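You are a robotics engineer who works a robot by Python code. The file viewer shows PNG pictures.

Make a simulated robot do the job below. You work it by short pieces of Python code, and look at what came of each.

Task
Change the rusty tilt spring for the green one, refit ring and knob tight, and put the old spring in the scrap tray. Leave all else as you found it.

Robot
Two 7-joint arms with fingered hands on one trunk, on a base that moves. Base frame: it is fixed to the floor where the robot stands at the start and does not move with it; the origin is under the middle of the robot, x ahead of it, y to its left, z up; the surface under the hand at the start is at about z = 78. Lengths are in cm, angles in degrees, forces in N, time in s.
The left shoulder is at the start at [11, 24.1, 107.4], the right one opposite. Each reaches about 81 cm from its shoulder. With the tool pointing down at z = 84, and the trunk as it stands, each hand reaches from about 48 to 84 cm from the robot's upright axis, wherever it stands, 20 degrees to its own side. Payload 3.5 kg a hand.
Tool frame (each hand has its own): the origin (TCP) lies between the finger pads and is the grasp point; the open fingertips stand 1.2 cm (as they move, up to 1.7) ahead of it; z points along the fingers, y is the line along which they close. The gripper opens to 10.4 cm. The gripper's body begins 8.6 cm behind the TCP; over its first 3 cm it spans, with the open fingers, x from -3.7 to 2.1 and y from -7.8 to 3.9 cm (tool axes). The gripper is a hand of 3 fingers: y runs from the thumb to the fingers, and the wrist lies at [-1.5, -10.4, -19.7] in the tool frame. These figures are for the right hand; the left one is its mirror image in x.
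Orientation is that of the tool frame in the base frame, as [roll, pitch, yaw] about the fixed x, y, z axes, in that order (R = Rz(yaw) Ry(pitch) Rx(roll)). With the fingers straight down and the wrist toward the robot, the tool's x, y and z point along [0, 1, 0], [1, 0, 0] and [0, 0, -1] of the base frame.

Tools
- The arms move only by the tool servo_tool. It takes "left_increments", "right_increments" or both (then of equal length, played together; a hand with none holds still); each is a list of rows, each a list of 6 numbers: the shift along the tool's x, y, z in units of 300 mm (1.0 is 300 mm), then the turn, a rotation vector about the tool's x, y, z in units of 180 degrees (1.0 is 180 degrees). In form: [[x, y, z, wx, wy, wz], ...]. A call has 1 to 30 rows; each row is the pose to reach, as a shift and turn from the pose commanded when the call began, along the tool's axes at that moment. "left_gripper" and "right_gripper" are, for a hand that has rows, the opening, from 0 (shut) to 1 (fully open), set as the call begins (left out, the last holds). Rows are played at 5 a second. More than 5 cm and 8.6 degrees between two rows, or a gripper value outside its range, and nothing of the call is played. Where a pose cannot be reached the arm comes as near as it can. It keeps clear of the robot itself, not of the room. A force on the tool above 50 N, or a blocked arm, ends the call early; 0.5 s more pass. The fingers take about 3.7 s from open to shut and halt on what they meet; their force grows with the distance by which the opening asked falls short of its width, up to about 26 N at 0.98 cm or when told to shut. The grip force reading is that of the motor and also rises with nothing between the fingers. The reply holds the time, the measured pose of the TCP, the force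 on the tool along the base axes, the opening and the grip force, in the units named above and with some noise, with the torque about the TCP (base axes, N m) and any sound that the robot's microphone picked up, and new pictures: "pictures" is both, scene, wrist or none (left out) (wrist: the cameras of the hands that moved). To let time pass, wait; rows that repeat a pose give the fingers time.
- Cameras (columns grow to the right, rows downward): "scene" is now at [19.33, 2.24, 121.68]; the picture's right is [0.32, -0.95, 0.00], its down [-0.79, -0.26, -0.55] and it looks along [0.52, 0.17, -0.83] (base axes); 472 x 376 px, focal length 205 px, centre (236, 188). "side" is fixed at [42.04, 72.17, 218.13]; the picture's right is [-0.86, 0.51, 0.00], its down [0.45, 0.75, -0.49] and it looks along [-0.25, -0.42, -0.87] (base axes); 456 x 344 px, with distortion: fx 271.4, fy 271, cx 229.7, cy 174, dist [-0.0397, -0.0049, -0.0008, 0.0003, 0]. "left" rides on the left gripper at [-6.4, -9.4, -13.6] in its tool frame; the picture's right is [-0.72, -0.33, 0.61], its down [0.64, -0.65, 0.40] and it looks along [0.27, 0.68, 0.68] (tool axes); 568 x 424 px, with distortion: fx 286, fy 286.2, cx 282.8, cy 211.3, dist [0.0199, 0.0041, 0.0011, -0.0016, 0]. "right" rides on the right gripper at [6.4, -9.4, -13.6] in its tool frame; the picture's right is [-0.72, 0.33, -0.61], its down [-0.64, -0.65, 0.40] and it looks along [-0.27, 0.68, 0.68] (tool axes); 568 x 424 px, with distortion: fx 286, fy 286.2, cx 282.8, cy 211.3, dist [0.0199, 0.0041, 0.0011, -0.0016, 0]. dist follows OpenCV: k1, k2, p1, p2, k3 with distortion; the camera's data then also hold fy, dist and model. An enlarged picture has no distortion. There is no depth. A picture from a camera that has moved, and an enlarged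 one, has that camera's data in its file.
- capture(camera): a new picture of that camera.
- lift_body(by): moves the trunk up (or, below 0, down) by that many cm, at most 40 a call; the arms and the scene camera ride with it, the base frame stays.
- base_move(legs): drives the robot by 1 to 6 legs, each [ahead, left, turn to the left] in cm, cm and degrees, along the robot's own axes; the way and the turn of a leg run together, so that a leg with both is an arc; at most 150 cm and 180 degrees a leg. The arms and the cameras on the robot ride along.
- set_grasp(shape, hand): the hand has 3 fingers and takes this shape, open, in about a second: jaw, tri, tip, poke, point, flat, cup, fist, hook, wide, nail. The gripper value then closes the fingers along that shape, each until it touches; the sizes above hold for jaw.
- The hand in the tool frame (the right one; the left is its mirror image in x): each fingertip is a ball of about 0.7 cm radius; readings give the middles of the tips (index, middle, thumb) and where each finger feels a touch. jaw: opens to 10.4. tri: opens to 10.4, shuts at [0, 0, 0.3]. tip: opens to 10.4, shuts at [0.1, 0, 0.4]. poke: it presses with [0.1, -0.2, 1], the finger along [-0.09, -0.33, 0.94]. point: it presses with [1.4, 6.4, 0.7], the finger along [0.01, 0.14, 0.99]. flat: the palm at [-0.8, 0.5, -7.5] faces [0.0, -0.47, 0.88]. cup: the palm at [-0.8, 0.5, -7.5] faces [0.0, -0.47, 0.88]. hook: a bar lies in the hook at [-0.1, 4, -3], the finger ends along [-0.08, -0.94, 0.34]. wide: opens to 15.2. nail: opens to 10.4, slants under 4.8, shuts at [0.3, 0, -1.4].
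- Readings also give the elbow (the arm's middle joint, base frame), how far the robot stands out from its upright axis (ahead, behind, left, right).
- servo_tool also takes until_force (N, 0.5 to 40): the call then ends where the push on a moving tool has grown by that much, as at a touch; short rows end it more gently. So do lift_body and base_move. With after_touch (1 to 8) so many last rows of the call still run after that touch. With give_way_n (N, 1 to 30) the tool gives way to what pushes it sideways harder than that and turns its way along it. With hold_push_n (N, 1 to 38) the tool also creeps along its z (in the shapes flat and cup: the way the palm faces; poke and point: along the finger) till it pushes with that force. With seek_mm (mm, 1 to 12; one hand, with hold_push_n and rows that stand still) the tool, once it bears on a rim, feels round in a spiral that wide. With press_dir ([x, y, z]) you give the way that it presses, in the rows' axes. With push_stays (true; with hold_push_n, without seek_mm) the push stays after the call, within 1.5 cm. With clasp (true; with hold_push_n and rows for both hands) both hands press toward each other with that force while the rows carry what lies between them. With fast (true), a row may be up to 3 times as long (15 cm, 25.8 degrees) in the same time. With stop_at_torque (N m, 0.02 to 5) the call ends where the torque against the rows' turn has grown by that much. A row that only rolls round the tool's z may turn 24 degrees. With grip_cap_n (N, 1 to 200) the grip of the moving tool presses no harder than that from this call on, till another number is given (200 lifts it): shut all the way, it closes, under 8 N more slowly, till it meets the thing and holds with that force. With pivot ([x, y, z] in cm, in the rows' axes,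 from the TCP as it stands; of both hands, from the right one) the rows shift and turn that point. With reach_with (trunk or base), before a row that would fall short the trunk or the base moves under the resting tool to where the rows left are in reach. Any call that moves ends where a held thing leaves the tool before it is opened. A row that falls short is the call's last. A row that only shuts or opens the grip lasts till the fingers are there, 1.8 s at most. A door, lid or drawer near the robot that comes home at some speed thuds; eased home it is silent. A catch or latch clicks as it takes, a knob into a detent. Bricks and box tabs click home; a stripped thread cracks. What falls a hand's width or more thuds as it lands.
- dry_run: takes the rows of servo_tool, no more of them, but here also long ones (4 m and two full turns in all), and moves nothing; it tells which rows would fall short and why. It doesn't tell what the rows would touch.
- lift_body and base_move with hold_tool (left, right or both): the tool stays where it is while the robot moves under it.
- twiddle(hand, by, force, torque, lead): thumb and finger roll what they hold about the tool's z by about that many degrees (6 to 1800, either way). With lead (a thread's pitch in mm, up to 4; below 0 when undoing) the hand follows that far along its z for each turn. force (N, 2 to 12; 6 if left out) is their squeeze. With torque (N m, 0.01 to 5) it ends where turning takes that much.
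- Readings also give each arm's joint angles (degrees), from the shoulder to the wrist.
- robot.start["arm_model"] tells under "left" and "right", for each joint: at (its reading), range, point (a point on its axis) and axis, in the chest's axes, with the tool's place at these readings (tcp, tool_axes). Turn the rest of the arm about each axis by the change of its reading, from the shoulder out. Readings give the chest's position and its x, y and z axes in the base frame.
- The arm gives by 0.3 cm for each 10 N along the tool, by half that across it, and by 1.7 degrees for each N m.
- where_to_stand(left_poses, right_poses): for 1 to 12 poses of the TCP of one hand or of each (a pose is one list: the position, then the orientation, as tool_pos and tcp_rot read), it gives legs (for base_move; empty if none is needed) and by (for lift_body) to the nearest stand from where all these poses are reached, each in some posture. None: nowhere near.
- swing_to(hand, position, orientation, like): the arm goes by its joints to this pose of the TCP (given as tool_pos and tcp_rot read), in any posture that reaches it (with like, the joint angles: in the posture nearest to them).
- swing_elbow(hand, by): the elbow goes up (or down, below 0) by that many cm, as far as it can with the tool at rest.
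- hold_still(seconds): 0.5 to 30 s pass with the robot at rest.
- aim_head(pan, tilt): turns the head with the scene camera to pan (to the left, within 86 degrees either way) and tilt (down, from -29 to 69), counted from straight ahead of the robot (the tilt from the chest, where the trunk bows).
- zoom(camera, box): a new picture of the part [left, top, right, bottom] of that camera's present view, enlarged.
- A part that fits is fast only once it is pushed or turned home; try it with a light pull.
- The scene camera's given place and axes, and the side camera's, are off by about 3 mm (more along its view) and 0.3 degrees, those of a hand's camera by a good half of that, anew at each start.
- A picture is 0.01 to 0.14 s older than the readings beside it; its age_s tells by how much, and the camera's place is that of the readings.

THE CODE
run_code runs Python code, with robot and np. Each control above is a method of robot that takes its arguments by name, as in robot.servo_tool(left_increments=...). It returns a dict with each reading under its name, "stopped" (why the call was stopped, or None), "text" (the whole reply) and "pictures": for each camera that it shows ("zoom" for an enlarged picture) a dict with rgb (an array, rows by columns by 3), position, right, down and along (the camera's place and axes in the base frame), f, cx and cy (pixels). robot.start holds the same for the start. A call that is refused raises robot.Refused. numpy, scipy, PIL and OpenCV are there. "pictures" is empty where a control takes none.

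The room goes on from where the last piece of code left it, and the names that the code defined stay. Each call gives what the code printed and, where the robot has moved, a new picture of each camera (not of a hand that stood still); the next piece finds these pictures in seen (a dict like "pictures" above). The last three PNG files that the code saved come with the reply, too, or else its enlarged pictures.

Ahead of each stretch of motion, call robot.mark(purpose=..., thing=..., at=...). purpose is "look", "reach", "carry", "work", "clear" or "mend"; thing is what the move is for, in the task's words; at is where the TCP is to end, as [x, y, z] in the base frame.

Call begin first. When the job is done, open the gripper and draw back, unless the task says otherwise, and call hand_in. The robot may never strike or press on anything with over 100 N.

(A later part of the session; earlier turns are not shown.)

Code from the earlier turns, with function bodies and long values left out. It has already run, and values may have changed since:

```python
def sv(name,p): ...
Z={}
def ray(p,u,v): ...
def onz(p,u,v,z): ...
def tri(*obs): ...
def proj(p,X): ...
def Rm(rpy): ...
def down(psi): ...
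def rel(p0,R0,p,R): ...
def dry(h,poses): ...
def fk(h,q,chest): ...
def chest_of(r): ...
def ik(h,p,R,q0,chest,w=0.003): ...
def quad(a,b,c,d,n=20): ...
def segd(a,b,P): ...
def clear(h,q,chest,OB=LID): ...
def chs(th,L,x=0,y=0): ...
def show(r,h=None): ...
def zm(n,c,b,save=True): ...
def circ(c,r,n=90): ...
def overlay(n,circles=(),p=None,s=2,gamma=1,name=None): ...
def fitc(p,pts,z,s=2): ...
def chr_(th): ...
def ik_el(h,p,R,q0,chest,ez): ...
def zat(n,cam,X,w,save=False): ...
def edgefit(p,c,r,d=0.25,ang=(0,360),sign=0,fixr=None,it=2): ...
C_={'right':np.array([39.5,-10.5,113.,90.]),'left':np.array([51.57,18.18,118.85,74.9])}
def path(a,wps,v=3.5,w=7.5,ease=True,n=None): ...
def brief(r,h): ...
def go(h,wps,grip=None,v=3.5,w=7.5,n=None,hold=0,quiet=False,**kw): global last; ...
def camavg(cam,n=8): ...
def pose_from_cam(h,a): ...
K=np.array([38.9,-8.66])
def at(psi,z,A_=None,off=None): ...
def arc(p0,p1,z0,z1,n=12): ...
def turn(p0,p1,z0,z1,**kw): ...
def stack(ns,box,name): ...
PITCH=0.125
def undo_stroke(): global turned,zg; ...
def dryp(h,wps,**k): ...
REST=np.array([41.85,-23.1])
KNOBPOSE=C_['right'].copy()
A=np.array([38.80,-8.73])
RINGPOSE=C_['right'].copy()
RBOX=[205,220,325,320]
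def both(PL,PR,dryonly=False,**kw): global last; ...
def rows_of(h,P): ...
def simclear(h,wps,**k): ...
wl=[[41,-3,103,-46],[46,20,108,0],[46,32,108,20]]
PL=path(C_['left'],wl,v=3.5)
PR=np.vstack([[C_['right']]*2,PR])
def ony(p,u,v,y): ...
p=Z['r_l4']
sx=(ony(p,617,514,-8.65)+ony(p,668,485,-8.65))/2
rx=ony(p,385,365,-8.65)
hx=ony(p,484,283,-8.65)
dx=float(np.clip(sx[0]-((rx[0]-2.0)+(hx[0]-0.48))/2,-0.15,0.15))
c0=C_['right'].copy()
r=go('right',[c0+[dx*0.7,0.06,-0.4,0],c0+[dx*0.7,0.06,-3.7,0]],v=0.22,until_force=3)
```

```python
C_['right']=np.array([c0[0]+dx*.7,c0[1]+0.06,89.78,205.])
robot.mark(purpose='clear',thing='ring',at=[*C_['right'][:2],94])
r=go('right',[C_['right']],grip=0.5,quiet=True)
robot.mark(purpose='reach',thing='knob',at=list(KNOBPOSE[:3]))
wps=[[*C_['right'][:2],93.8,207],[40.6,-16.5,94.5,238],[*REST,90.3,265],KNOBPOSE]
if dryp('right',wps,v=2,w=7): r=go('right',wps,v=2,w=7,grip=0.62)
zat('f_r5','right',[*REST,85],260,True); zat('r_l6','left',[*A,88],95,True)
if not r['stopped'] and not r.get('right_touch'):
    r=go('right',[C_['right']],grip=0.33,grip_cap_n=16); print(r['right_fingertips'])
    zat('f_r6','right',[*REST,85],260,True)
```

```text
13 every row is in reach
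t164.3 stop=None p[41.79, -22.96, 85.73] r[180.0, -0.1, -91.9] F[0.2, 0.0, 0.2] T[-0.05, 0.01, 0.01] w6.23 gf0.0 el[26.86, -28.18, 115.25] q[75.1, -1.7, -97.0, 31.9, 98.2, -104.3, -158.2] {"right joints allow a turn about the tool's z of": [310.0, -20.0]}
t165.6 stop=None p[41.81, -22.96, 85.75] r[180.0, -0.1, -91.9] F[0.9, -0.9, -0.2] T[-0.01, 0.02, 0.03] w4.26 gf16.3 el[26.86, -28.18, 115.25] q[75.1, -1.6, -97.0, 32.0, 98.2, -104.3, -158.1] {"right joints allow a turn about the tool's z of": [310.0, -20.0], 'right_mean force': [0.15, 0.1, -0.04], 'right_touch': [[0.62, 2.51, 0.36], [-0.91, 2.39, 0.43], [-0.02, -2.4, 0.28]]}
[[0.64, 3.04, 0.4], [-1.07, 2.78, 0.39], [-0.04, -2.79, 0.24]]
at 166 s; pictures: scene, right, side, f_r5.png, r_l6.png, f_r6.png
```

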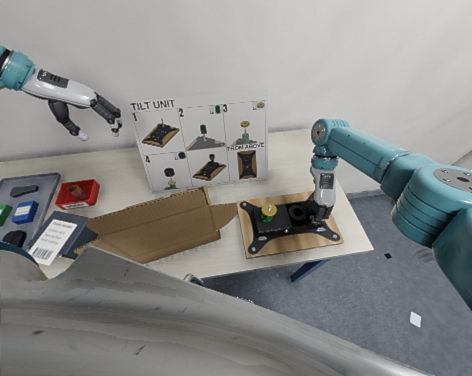

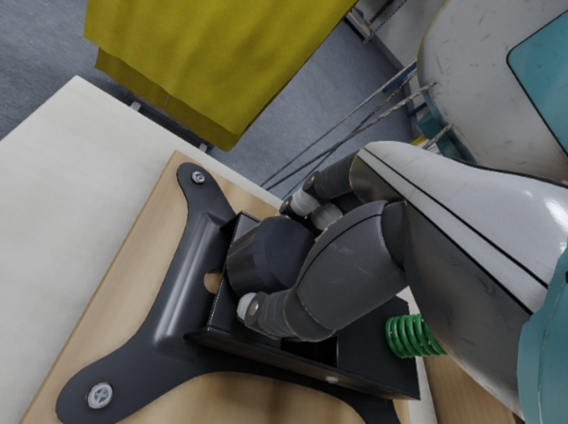

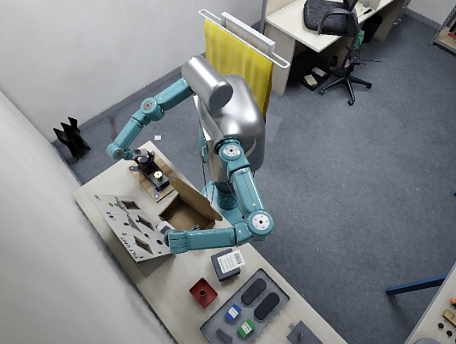

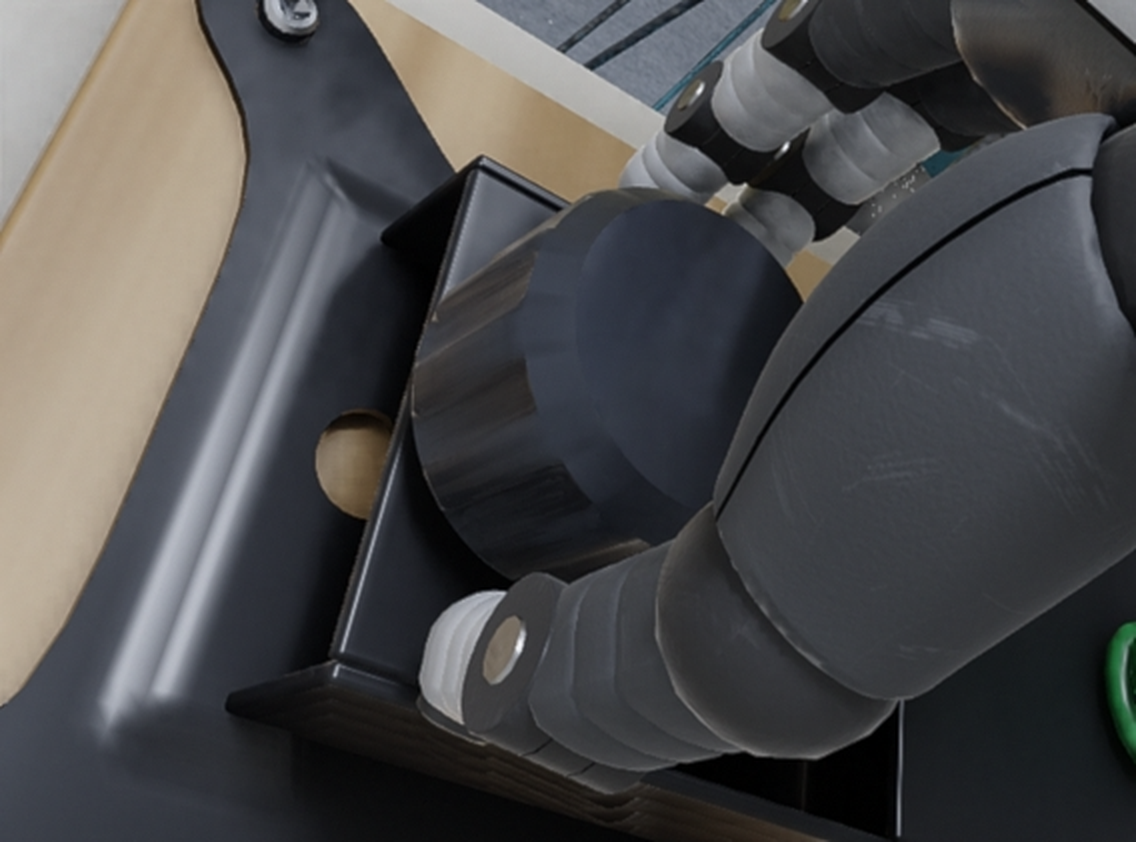

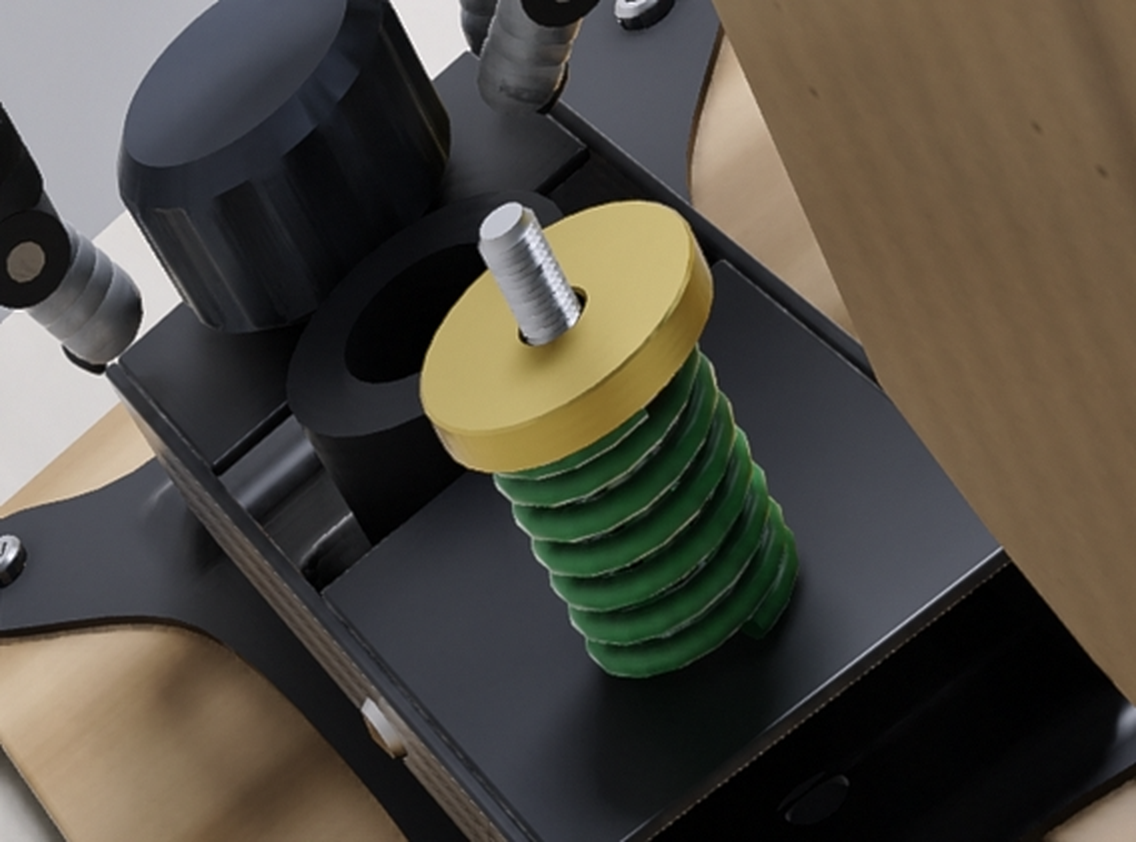

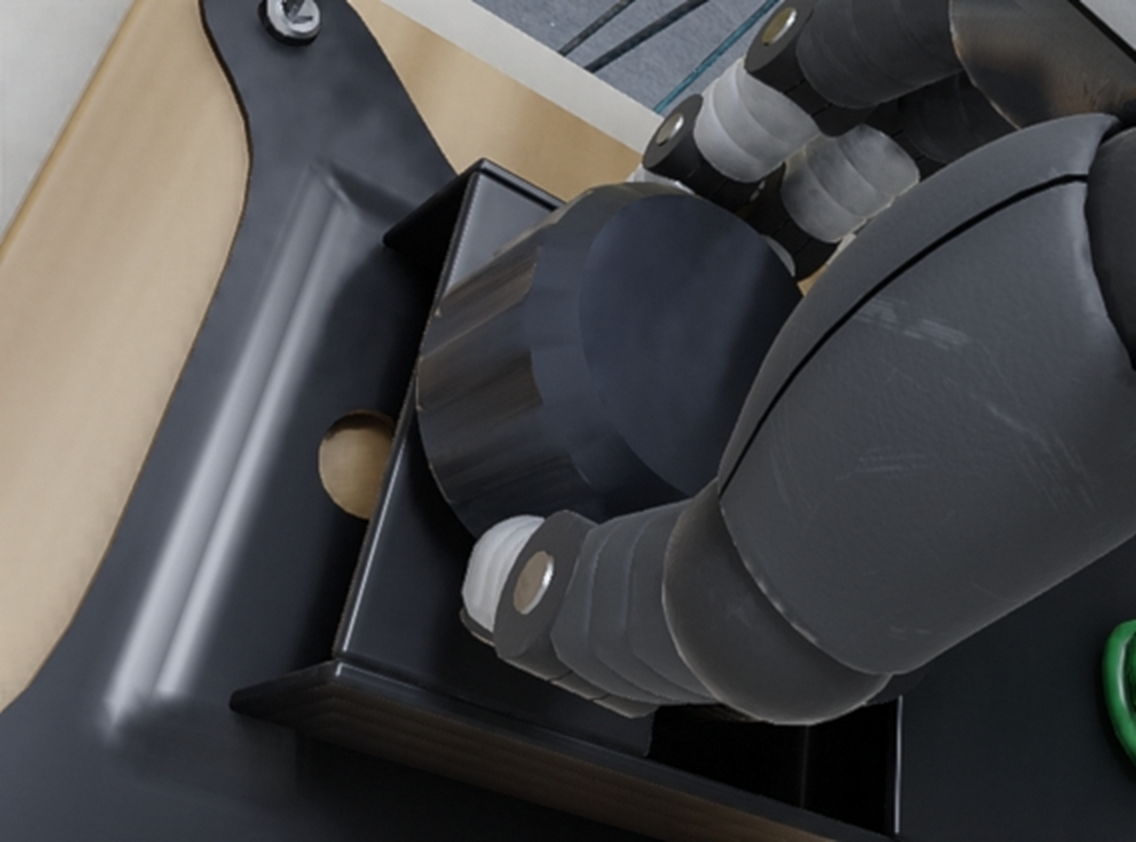

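```python
A=np.array([38.76,-8.70]); OFF=np.array([0.1,-0.08,0])
robot.mark(purpose='carry',thing='knob',at=at(268,92.1)[:3])
wps=[[*REST,90.5,268],[40.2,-15.5,95.5,268],at(268,95.2),at(268,94.0)]
r=go('right',wps,v=2); print(r['right_fingertips'])
zat('m_r1','right',[*K,92],220); zat('m_s1','scene',[*K,90],80); zat('m_l1','left',[*A,91],95)
for n in ('m_r1','m_s1','m_l1'): overlay(n,[],gamma=.6)
```

```text
t168.2 stop=None p[38.87, -8.81, 94.03] r[180.0, -0.1, -91.9] F[0.4, 0.0, -1.2] T[-0.01, 0.0, 0.02] w4.21 gf15.9 el[28.09, -24.96, 118.76] q[81.4, -8.1, -93.0, 51.2, 107.3, -106.0, -131.0] {"right joints allow a turn about the tool's z of": [280.0, -50.0], 'right_touch': [[0.54, 2.48, 0.43], [-0.91, 2.43, 0.42], [0.11, -2.32, 0.3]]}
[[0.64, 3.04, 0.4], [-1.07, 2.78, 0.39], [0.16, -2.85, 0.29]]
at 168 s; pictures: scene, right, side, m_r1.png, m_s1.png, m_l1.png
```

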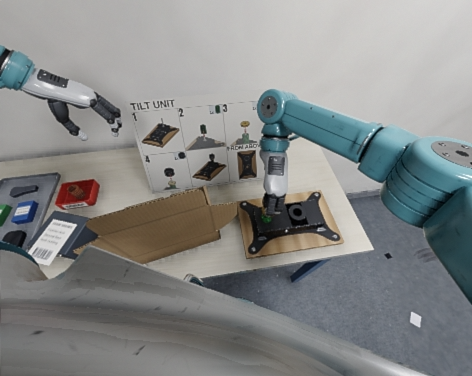

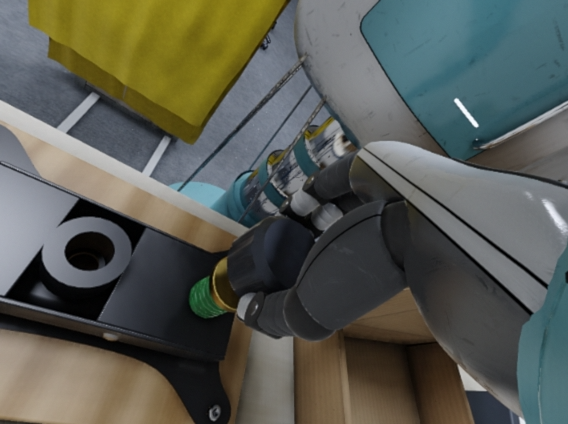

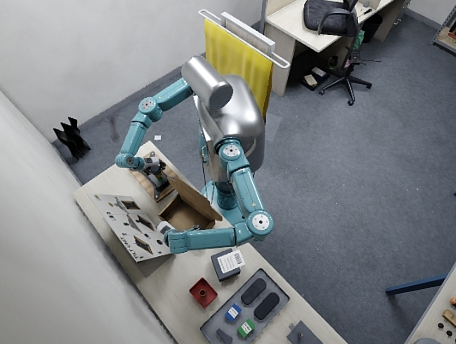

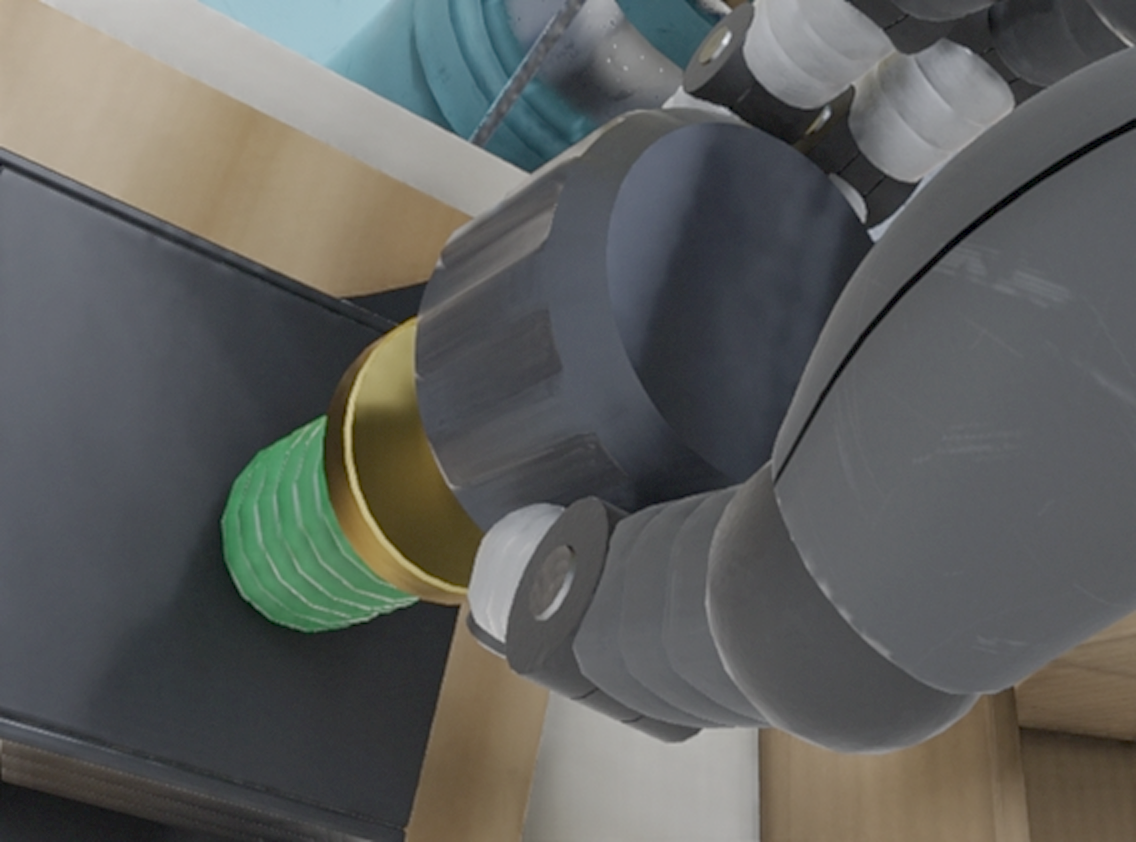

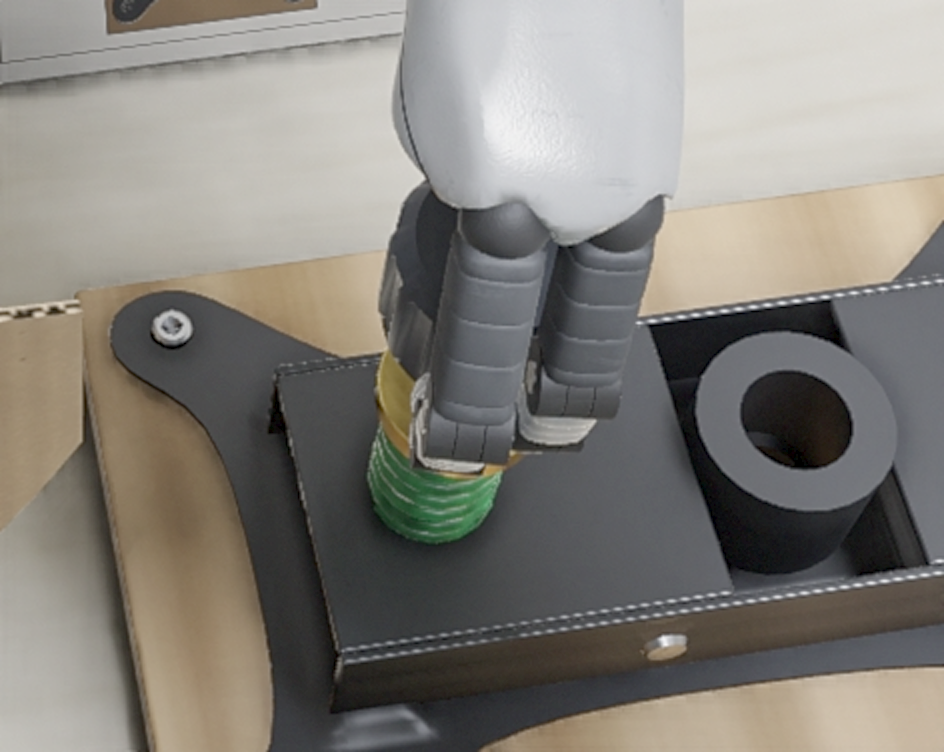

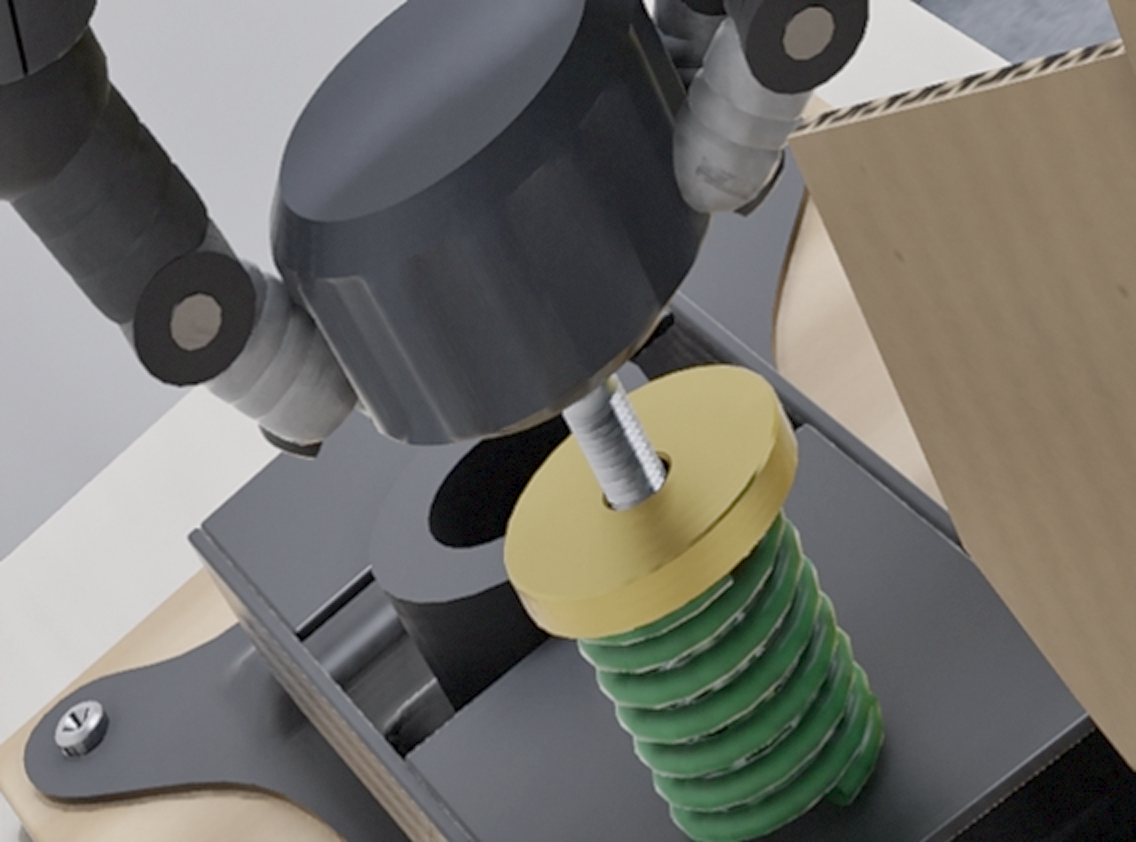

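```python
def lat(p,u,v):
    o,d=ray(p,u/2,v/2); d=d[:2]/np.linalg.norm(d[:2]); n=np.array([-d[1],d[0]]); return float((o[:2]-A)@n),n
p=Z['m_l1']
print('left cam: knob',lat(p,277,265),lat(p,671,92),lat(p,367,415),lat(p,709,215),'top',lat(p,286,203))
print(' ring',lat(p,511,578),lat(p,794,430),' stud',lat(p,608,500),lat(p,665,470))
p=Z['m_s1']; print('scene knob',lat(p,379,303),'ring',lat(p,376,388)); p=Z['k_s5']; print(' threaded knob',lat(p,362,355),lat(p,371,295))
p=Z['m_r1']; print('wrist knob',lat(p,455,228),lat(p,570,145),'ring',lat(p,385,334)); 
p=Z['k_r9']; print(' before',lat(p,445,247),lat(p,565,164),'ring',lat(p,402,320))
```

```text
left cam: knob (2.2697662090309048, array([1.  , 0.09])) (-2.689402369027825, array([ 1.  , -0.02])) (2.229167570004917, array([1.  , 0.08])) (-2.4958016674918326, array([ 1.  , -0.01])) top (1.8147995791575027, array([1.  , 0.08]))
 ring (1.663640958214438, array([1.  , 0.07])) (-2.332856384227591, array([ 1.  , -0.01]))  stud (0.10773763852277127, array([1.  , 0.04])) (-0.6951807693874288, array([1.  , 0.02]))
scene knob (2.502025053381764, array([0.19, 0.98])) ring (2.1478495355262806, array([0.2 , 0.98]))
 threaded knob (2.5822290557009433, array([0.19, 0.98])) (2.660385394329332, array([0.18, 0.98]))
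wrist knob (2.759879620627278, array([-0.38, -0.93])) (2.801576900933551, array([-0.37, -0.93])) ring (2.091576758593047, array([-0.43, -0.9 ]))
 before (2.5282059804252044, array([-0.47, -0.88])) (2.5788683307413747, array([-0.47, -0.89])) ring (2.0224442639765727, array([-0.51, -0.86]))
at 168 s; pictures: none, as the robot has not moved
```

```python
c0=C_['right'].copy(); d_=np.array([-0.06,0.12,0,0])
r=go('right',[c0+d_+[0,0,-0.45,0],c0+d_+[0,0,-2.5,0]],v=0.2,until_force=3.5)
zat('m_r2','right',[*K,91],220); zat('m_l2','left',[*A,91],95)
for n in ('m_r2','m_l2'): overlay(n,[],gamma=.6)
```

```text
t171.3 stop=stopped in row 13 (right hand): the force on the tool changed by as much as was asked; the commanded pose now lies on the row's line, as far along as the tool got p[38.78, -8.72, 91.89] r[180.0, -0.1, -91.9] F[-0.1, -0.2, 0.9] T[0.02, 0.0, -0.01] w4.16 gf16.0 el[27.95, -24.5, 117.27] q[79.2, -9.2, -93.7, 48.8, 105.5, -104.8, -132.7] {"right joints allow a turn about the tool's z of": [280.0, -50.0], 'stopped in row 13 (right hand)': "the force on the tool changed by as much as was asked; the commanded pose now lies on the row's line, as far along as the tool got", 'right_touch': [[0.62, 2.53, 0.38], [-0.96, 2.28, 0.37], [0.07, -2.37, 0.26]]}
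at 171 s; pictures: scene, right, side, m_r2.png, m_l2.png
```

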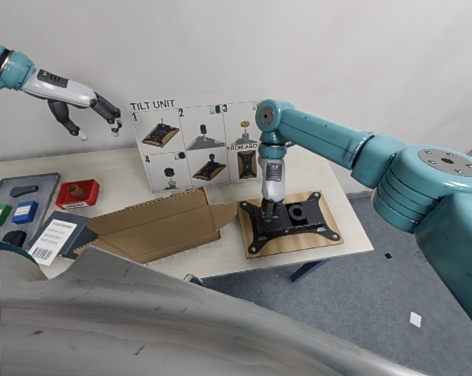

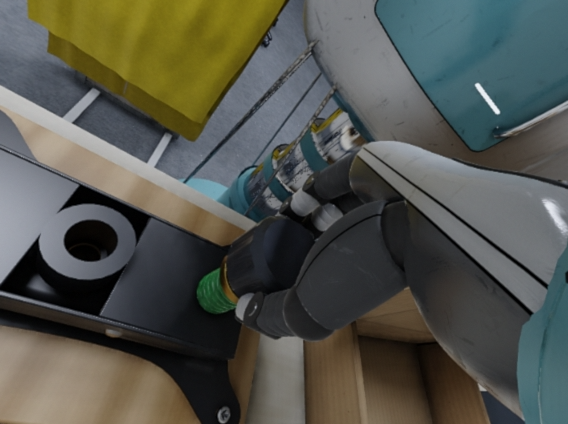

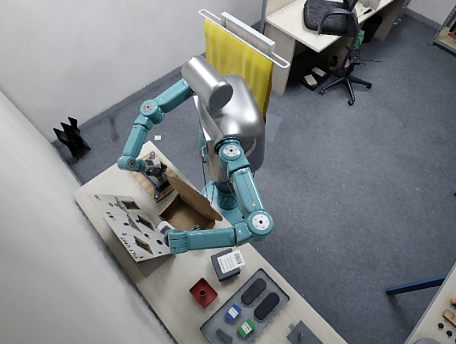

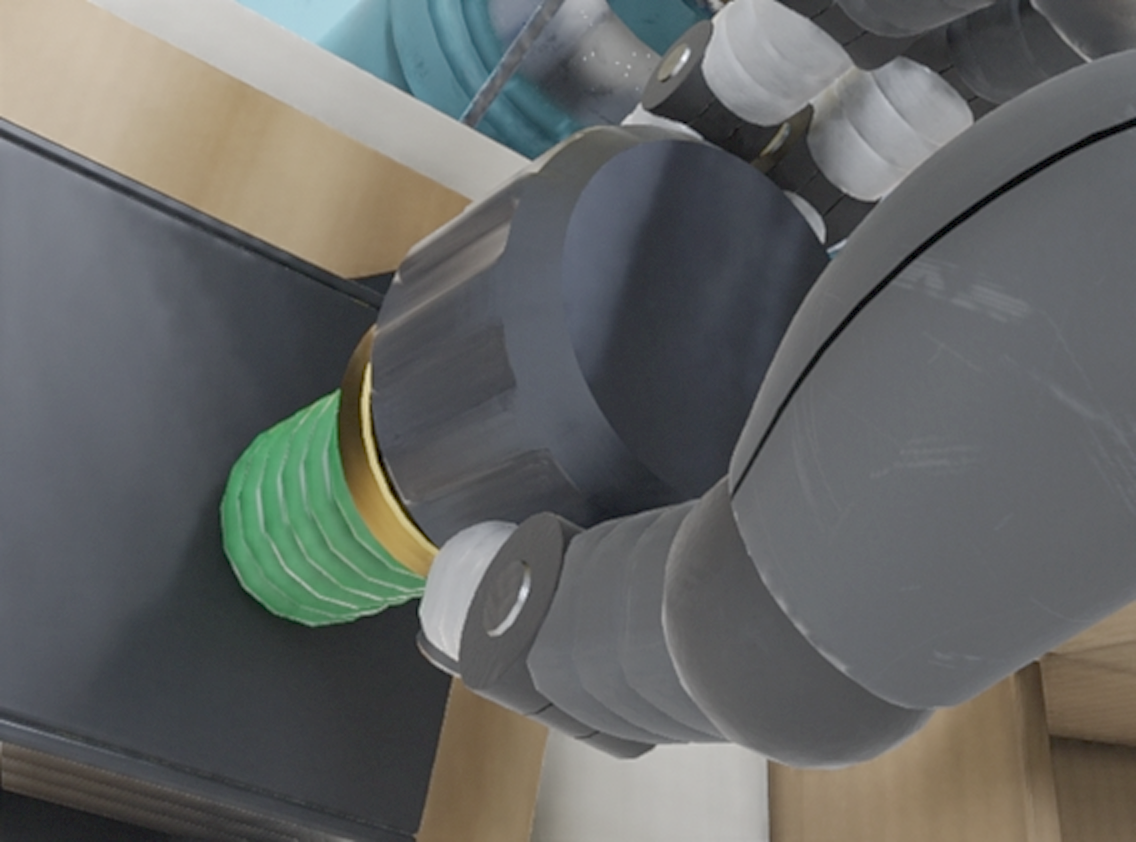

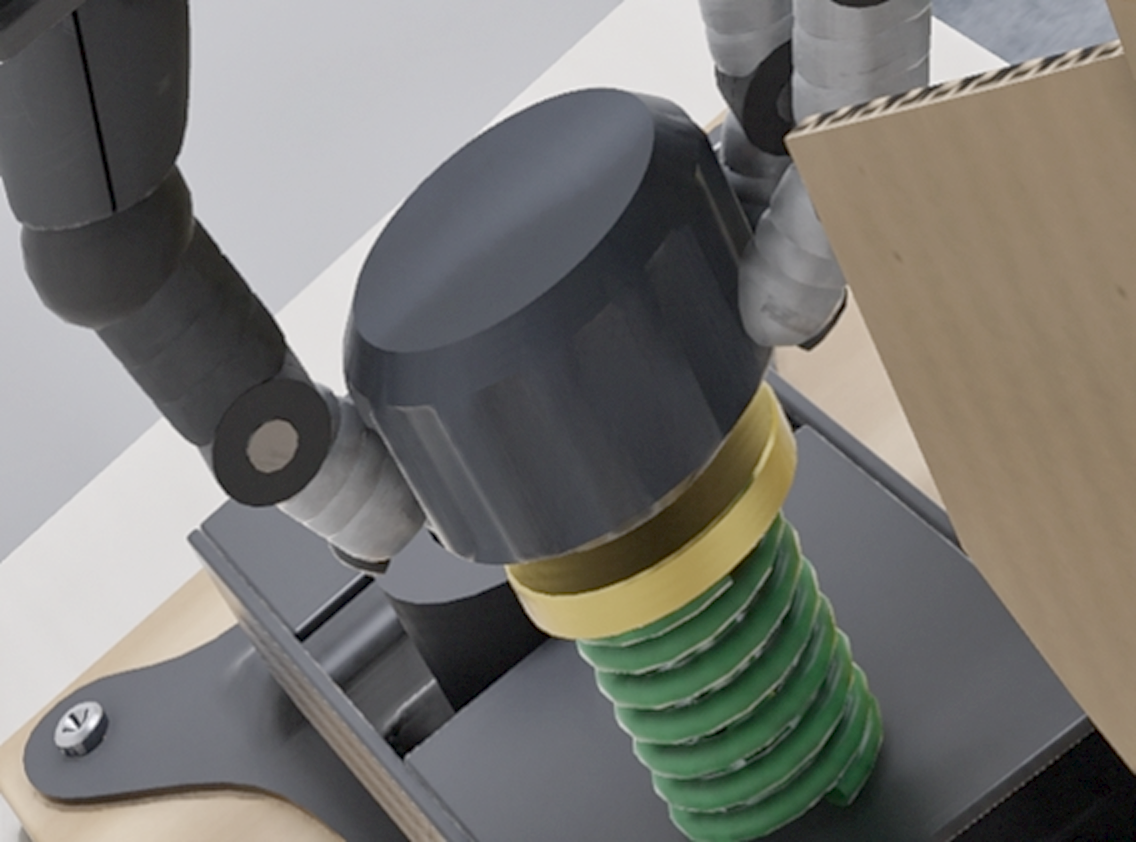

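```python
C_['right']=np.array([*(c0+d_)[:2],91.87,268.])
A=np.array([38.74,-8.68]); OFF=np.array([0.1,-0.05,0])
robot.mark(purpose='work',thing='knob',at=at(84,91.7)[:3])
wps=[at(258,91.74)]+arc(258,84,91.74,91.66)
r=go('right',wps,w=8.4,stop_at_torque=0.25); screwed=268-C_['right'][3]
if not r['stopped']:
    r=go('right',[at(84,92.12)],hold=2)
zat('m_r3','right',[*K,91],220); zat('m_l3','left',[38.76,-8.7,91],95)
for n in ('m_r3','m_l3'): overlay(n,[],gamma=.6)
```

```text
t176.1 stop=None p[38.69, -8.73, 91.87] r[179.8, -0.2, 84.3] F[-0.9, -4.7, 5.1] T[-0.01, -0.01, 0.0] w4.11 gf15.7 el[20.65, -36.06, 107.89] q[58.3, 15.7, -83.7, 115.2, 18.5, -94.9, 79.9] {"right joints allow a turn about the tool's z of": [30.0, -230.0], 'right_touch': [[0.66, 2.5, 0.46], [-0.88, 2.25, 0.4], [0.07, -2.41, 0.32]]}
t176.7 stop=None p[38.68, -8.63, 91.97] r[-179.8, 0.4, 84.3] F[0.0, -3.8, -3.0] T[0.0, -0.07, 0.02] w4.11 gf15.9 el[20.76, -35.75, 107.96] q[58.5, 15.2, -83.6, 114.9, 19.1, -95.8, 79.6] {"right joints allow a turn about the tool's z of": [90.0, -240.0], 'right_mean force': [-0.5, -4.13, -2.3], 'right_touch': [[0.55, 2.48, 0.43], [-0.92, 2.31, 0.42], [-0.04, -2.43, 0.37]]}
at 177 s; pictures: scene, right, side, m_r3.png, m_l3.png
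```

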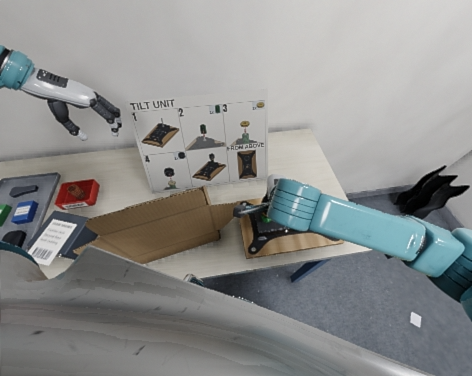

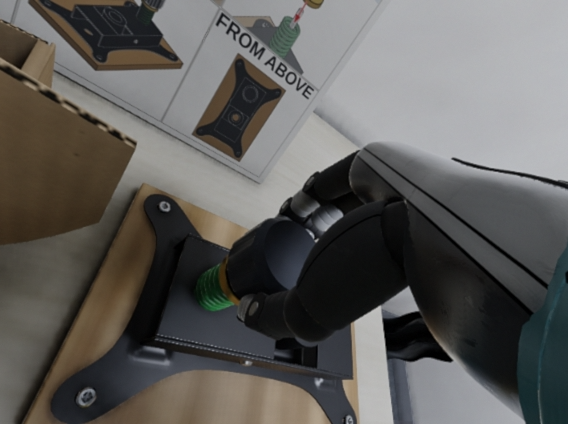

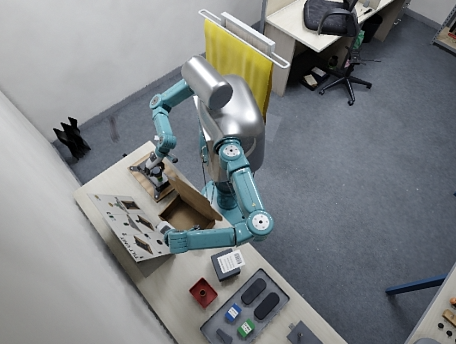

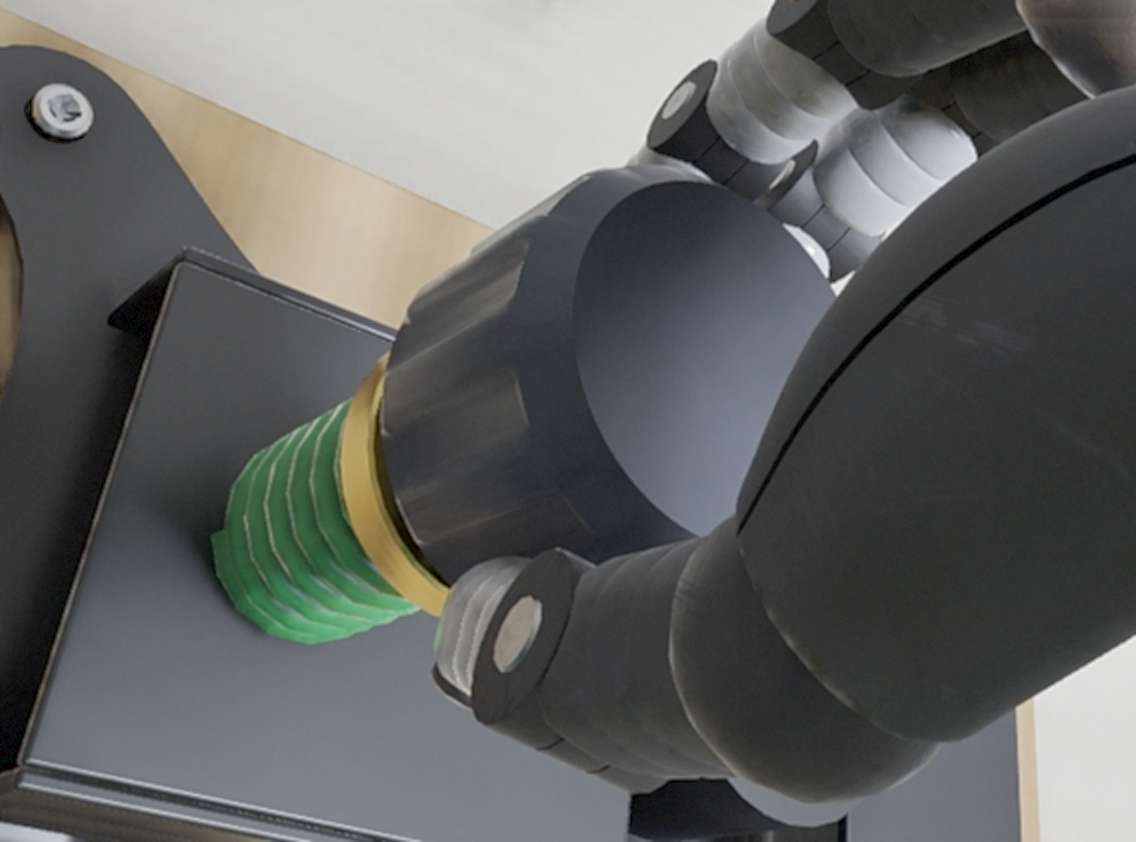

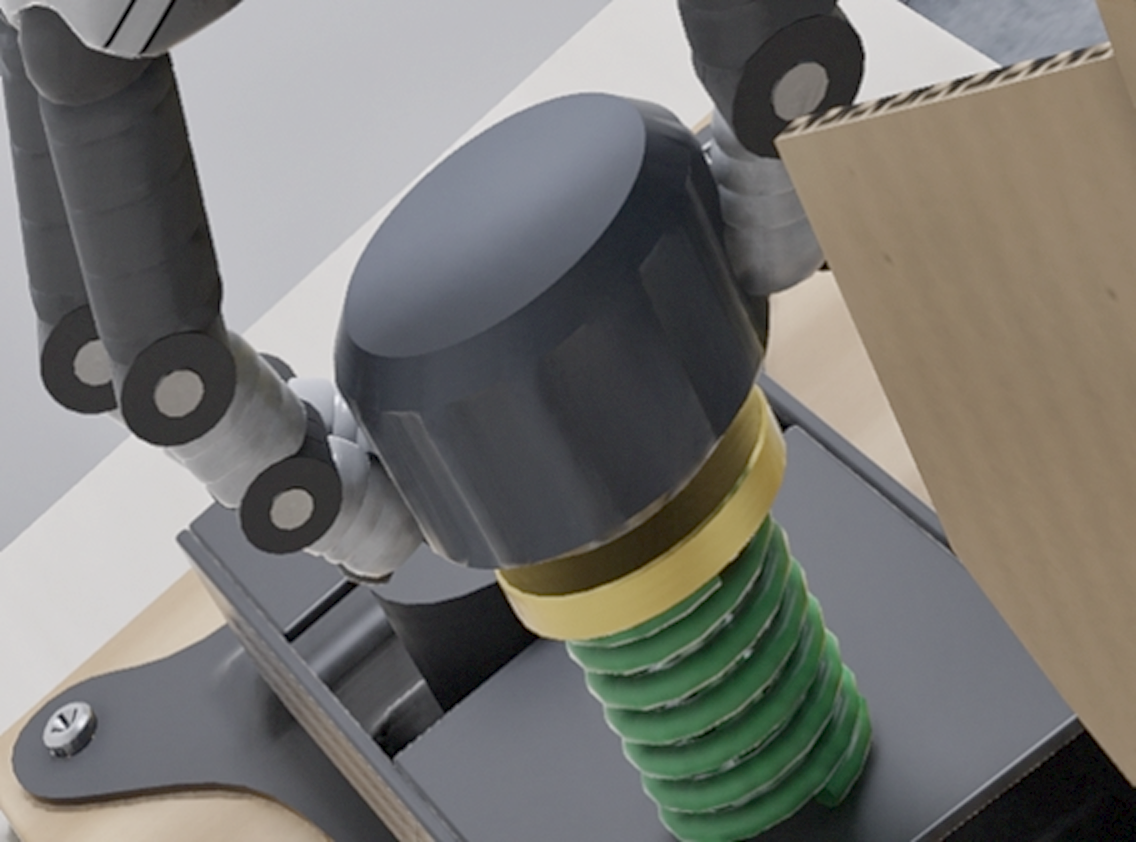

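```python
A=np.array([38.74,-8.77]); OFF=np.array([0.1,0.1,0])
def do_stroke(lim=0.25,w=15,grip=0.33,cap=16):
    global screwed
    z=92.1-PITCH*screwed/360
    go('right',[C_['right']],grip=0.58,quiet=True)
    turn(C_['right'][3],264,C_['right'][2],z,quiet=True)
    go('right',[C_['right']],grip=grip,grip_cap_n=cap,quiet=True)
    if w>8.5: r=turn(264,84,z,z-0.1,stop_at_torque=lim)
    else: r=go('right',arc(264,84,z,z-0.1),w=w,stop_at_torque=lim)
    screwed+=264-C_['right'][3]; print('screwed',screwed)
    return r
go('right',[at(84,92.05)],grip=0.58,quiet=True)
z=92.1-PITCH*screwed/360
turn(84,264,92.05,z,quiet=True); go('right',[C_['right']],grip=0.33)
r=turn(264,84,z,z-0.1,stop_at_torque=0.25); screwed+=264-C_['right'][3]
for i in range(2):
    if r['stopped']: break
    r=do_stroke()
zat('m_l4','left',[38.76,-8.7,91],95); overlay('m_l4',[],gamma=.6)
```

```text
t182.5 stop=None p[38.72, -8.8, 92.06] r[179.9, -0.1, -95.9] F[1.9, -0.5, -0.4] T[0.02, 0.0, -0.02] w4.22 gf15.9 el[27.93, -25.67, 117.63] q[79.2, -7.2, -93.2, 50.9, 106.9, -103.2, -128.8] {"right joints allow a turn about the tool's z of": [270.0, -60.0], 'right_mean force': [1.17, -0.09, 0.31], 'right_touch': [[0.58, 2.38, 0.46], [-0.89, 2.31, 0.38], [0.05, -2.5, 0.34]]}
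t185.7 stop=None p[38.87, -8.77, 91.92] r[179.7, -0.3, 84.5] F[-2.7, -1.1, -0.1] T[-0.01, 0.06, 0.05] w4.19 gf16.4 el[21.26, -35.97, 109.29] q[60.8, 15.7, -85.8, 115.0, 20.3, -94.1, 82.0] {"right joints allow a turn about the tool's z of": [30.0, -230.0], 'right_touch': [[0.58, 2.45, 0.33], [-0.9, 2.33, 0.46], [-0.05, -2.44, 0.34]]}
t194.9 stop=None p[38.86, -8.7, 92.1] r[179.6, -0.1, 84.2] F[-0.7, -1.6, -0.2] T[-0.01, -0.04, 0.02] w4.14 gf16.2 el[22.16, -36.25, 110.18] q[63.4, 15.7, -88.7, 114.8, 21.8, -93.2, 84.7] {"right joints allow a turn about the tool's z of": [90.0, -230.0], 'right_touch': [[0.63, 2.19, 0.41], [-0.86, 2.32, 0.39], [-0.06, -2.47, 0.27]]}
screwed 544.0
t203.5 stop=None p[38.76, -8.66, 91.89] r[179.9, -0.5, 84.2] F[-3.2, 0.3, -0.1] T[0.0, 0.05, -0.01] w4.26 gf16.6 el[22.22, -36.68, 110.97] q[65.4, 15.9, -90.6, 114.8, 23.3, -91.9, 86.9] {"right joints allow a turn about the tool's z of": [90.0, -230.0], 'right_touch': [[0.59, 2.4, 0.45], [-0.9, 2.33, 0.43], [0.05, -2.51, 0.27]]}
screwed 724.0
at 203 s; pictures: scene, side, m_l4.png
```

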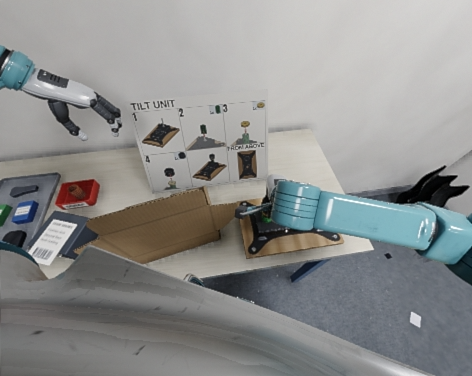

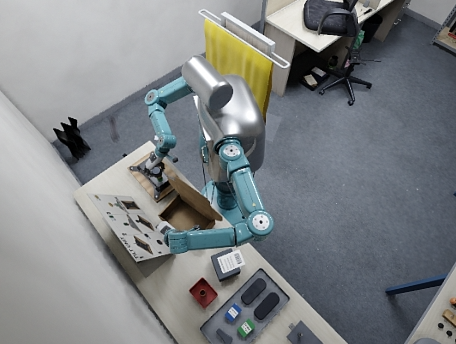

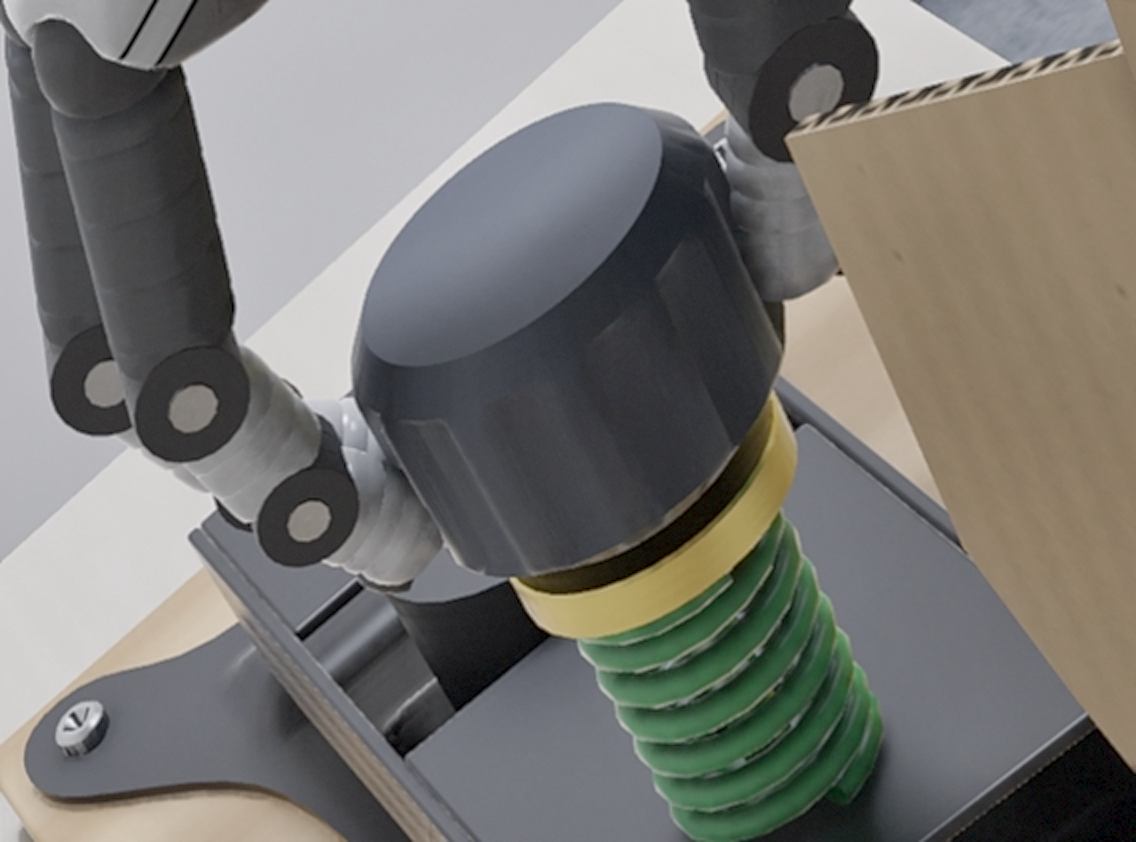

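```python
OFF=np.array([0.08,0.03,0])
def do_stroke(lim=0.25,w=15,grip=0.33,cap=16,hi=275,lo=84):
    global screwed
    z=92.1-PITCH*screwed/360
    go('right',[C_['right']],grip=0.58,quiet=True)
    r=turn(C_['right'][3],hi,C_['right'][2],z,quiet=True)
    if r['stopped']: brief(r,'right'); return r
    go('right',[C_['right']],grip=grip,grip_cap_n=cap)
    if w>8.5: r=turn(hi,lo,z,z-0.1,stop_at_torque=lim)
    else: r=go('right',arc(hi,lo,z,z-0.1),w=w,stop_at_torque=lim)
    screwed+=hi-C_['right'][3]; print('screwed',screwed)
    return r
for i in range(3):
    r=do_stroke()
    if r['stopped']: break
zat('m_l5','left',[38.76,-8.7,91],95); overlay('m_l5',[],gamma=.6)
```

```text
t209.5 stop=None p[38.8, -9.02, 91.89] r[179.9, -0.2, -84.8] F[-0.6, 0.8, -0.5] T[0.02, -0.03, 0.05] w4.3 gf16.7 el[28.29, -23.87, 118.36] q[81.2, -10.7, -98.6, 48.5, 107.5, -105.2, -139.0] {"right joints allow a turn about the tool's z of": [280.0, -40.0], 'right_mean force': [-0.21, -0.01, 0.19], 'right_touch': [[0.43, 2.39, 0.29], [-1.0, 2.33, 0.41], [-0.11, -2.48, 0.25]]}
t212.9 stop=None p[38.85, -8.6, 91.81] r[180.0, 0.0, 84.2] F[-0.5, -0.1, -0.1] T[-0.01, 0.01, 0.06] w4.17 gf16.4 el[21.96, -36.5, 110.08] q[63.2, 15.6, -88.4, 114.5, 21.9, -93.3, 84.5] {"right joints allow a turn about the tool's z of": [90.0, -230.0], 'right_touch': [[0.47, 2.4, 0.41], [-0.85, 2.24, 0.45], [-0.08, -2.61, 0.38]]}
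screwed 915.0
t218.7 stop=None p[38.8, -8.76, 92.02] r[179.9, -0.2, -85.0] F[-0.4, 0.3, 0.3] T[0.01, 0.01, -0.04] w4.3 gf16.8 el[28.08, -23.43, 118.54] q[81.3, -11.0, -99.2, 47.8, 108.0, -104.9, -139.2] {"right joints allow a turn about the tool's z of": [280.0, -40.0], 'right_mean force': [-0.61, -0.27, -0.05], 'right_touch': [[0.5, 2.37, 0.33], [-1.01, 2.27, 0.38], [-0.12, -2.63, 0.21]]}
t222.1 stop=None p[38.79, -8.6, 91.89] r[179.7, -0.1, 84.2] F[0.2, 0.4, 1.6] T[-0.04, 0.02, 0.03] w4.21 gf16.3 el[22.56, -36.59, 111.69] q[66.3, 15.6, -91.6, 114.6, 23.6, -91.9, 87.8] {"right joints allow a turn about the tool's z of": [90.0, -230.0], 'right_touch': [[0.62, 2.3, 0.43], [-0.99, 2.39, 0.4], [-0.22, -2.66, 0.35]]}
screwed 1106.0
t228.1 stop=None p[38.77, -8.79, 91.81] r[179.7, 0.1, -84.8] F[2.6, 0.4, 0.2] T[0.02, 0.02, -0.01] w4.18 gf15.6 el[28.09, -23.79, 118.29] q[80.8, -11.0, -98.5, 47.7, 107.3, -105.2, -139.4] {"right joints allow a turn about the tool's z of": [280.0, -40.0], 'right_mean force': [0.83, 0.5, 0.04], 'right_touch': [[0.64, 2.35, 0.32], [-0.87, 2.2, 0.38], [-0.03, -2.63, 0.28]]}
t231.5 stop=None p[38.92, -8.6, 91.73] r[179.9, -0.4, 84.1] F[0.5, -1.9, 0.0] T[0.04, 0.01, 0.03] w4.18 gf16.3 el[21.55, -36.32, 110.52] q[63.6, 15.9, -89.2, 114.7, 21.9, -92.5, 85.5] {"right joints allow a turn about the tool's z of": [90.0, -230.0], 'right_touch': [[0.5, 2.39, 0.37], [-0.91, 2.33, 0.31], [0.01, -2.5, 0.25]]}
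screwed 1297.0
at 231 s; pictures: scene, side, m_l5.png
```

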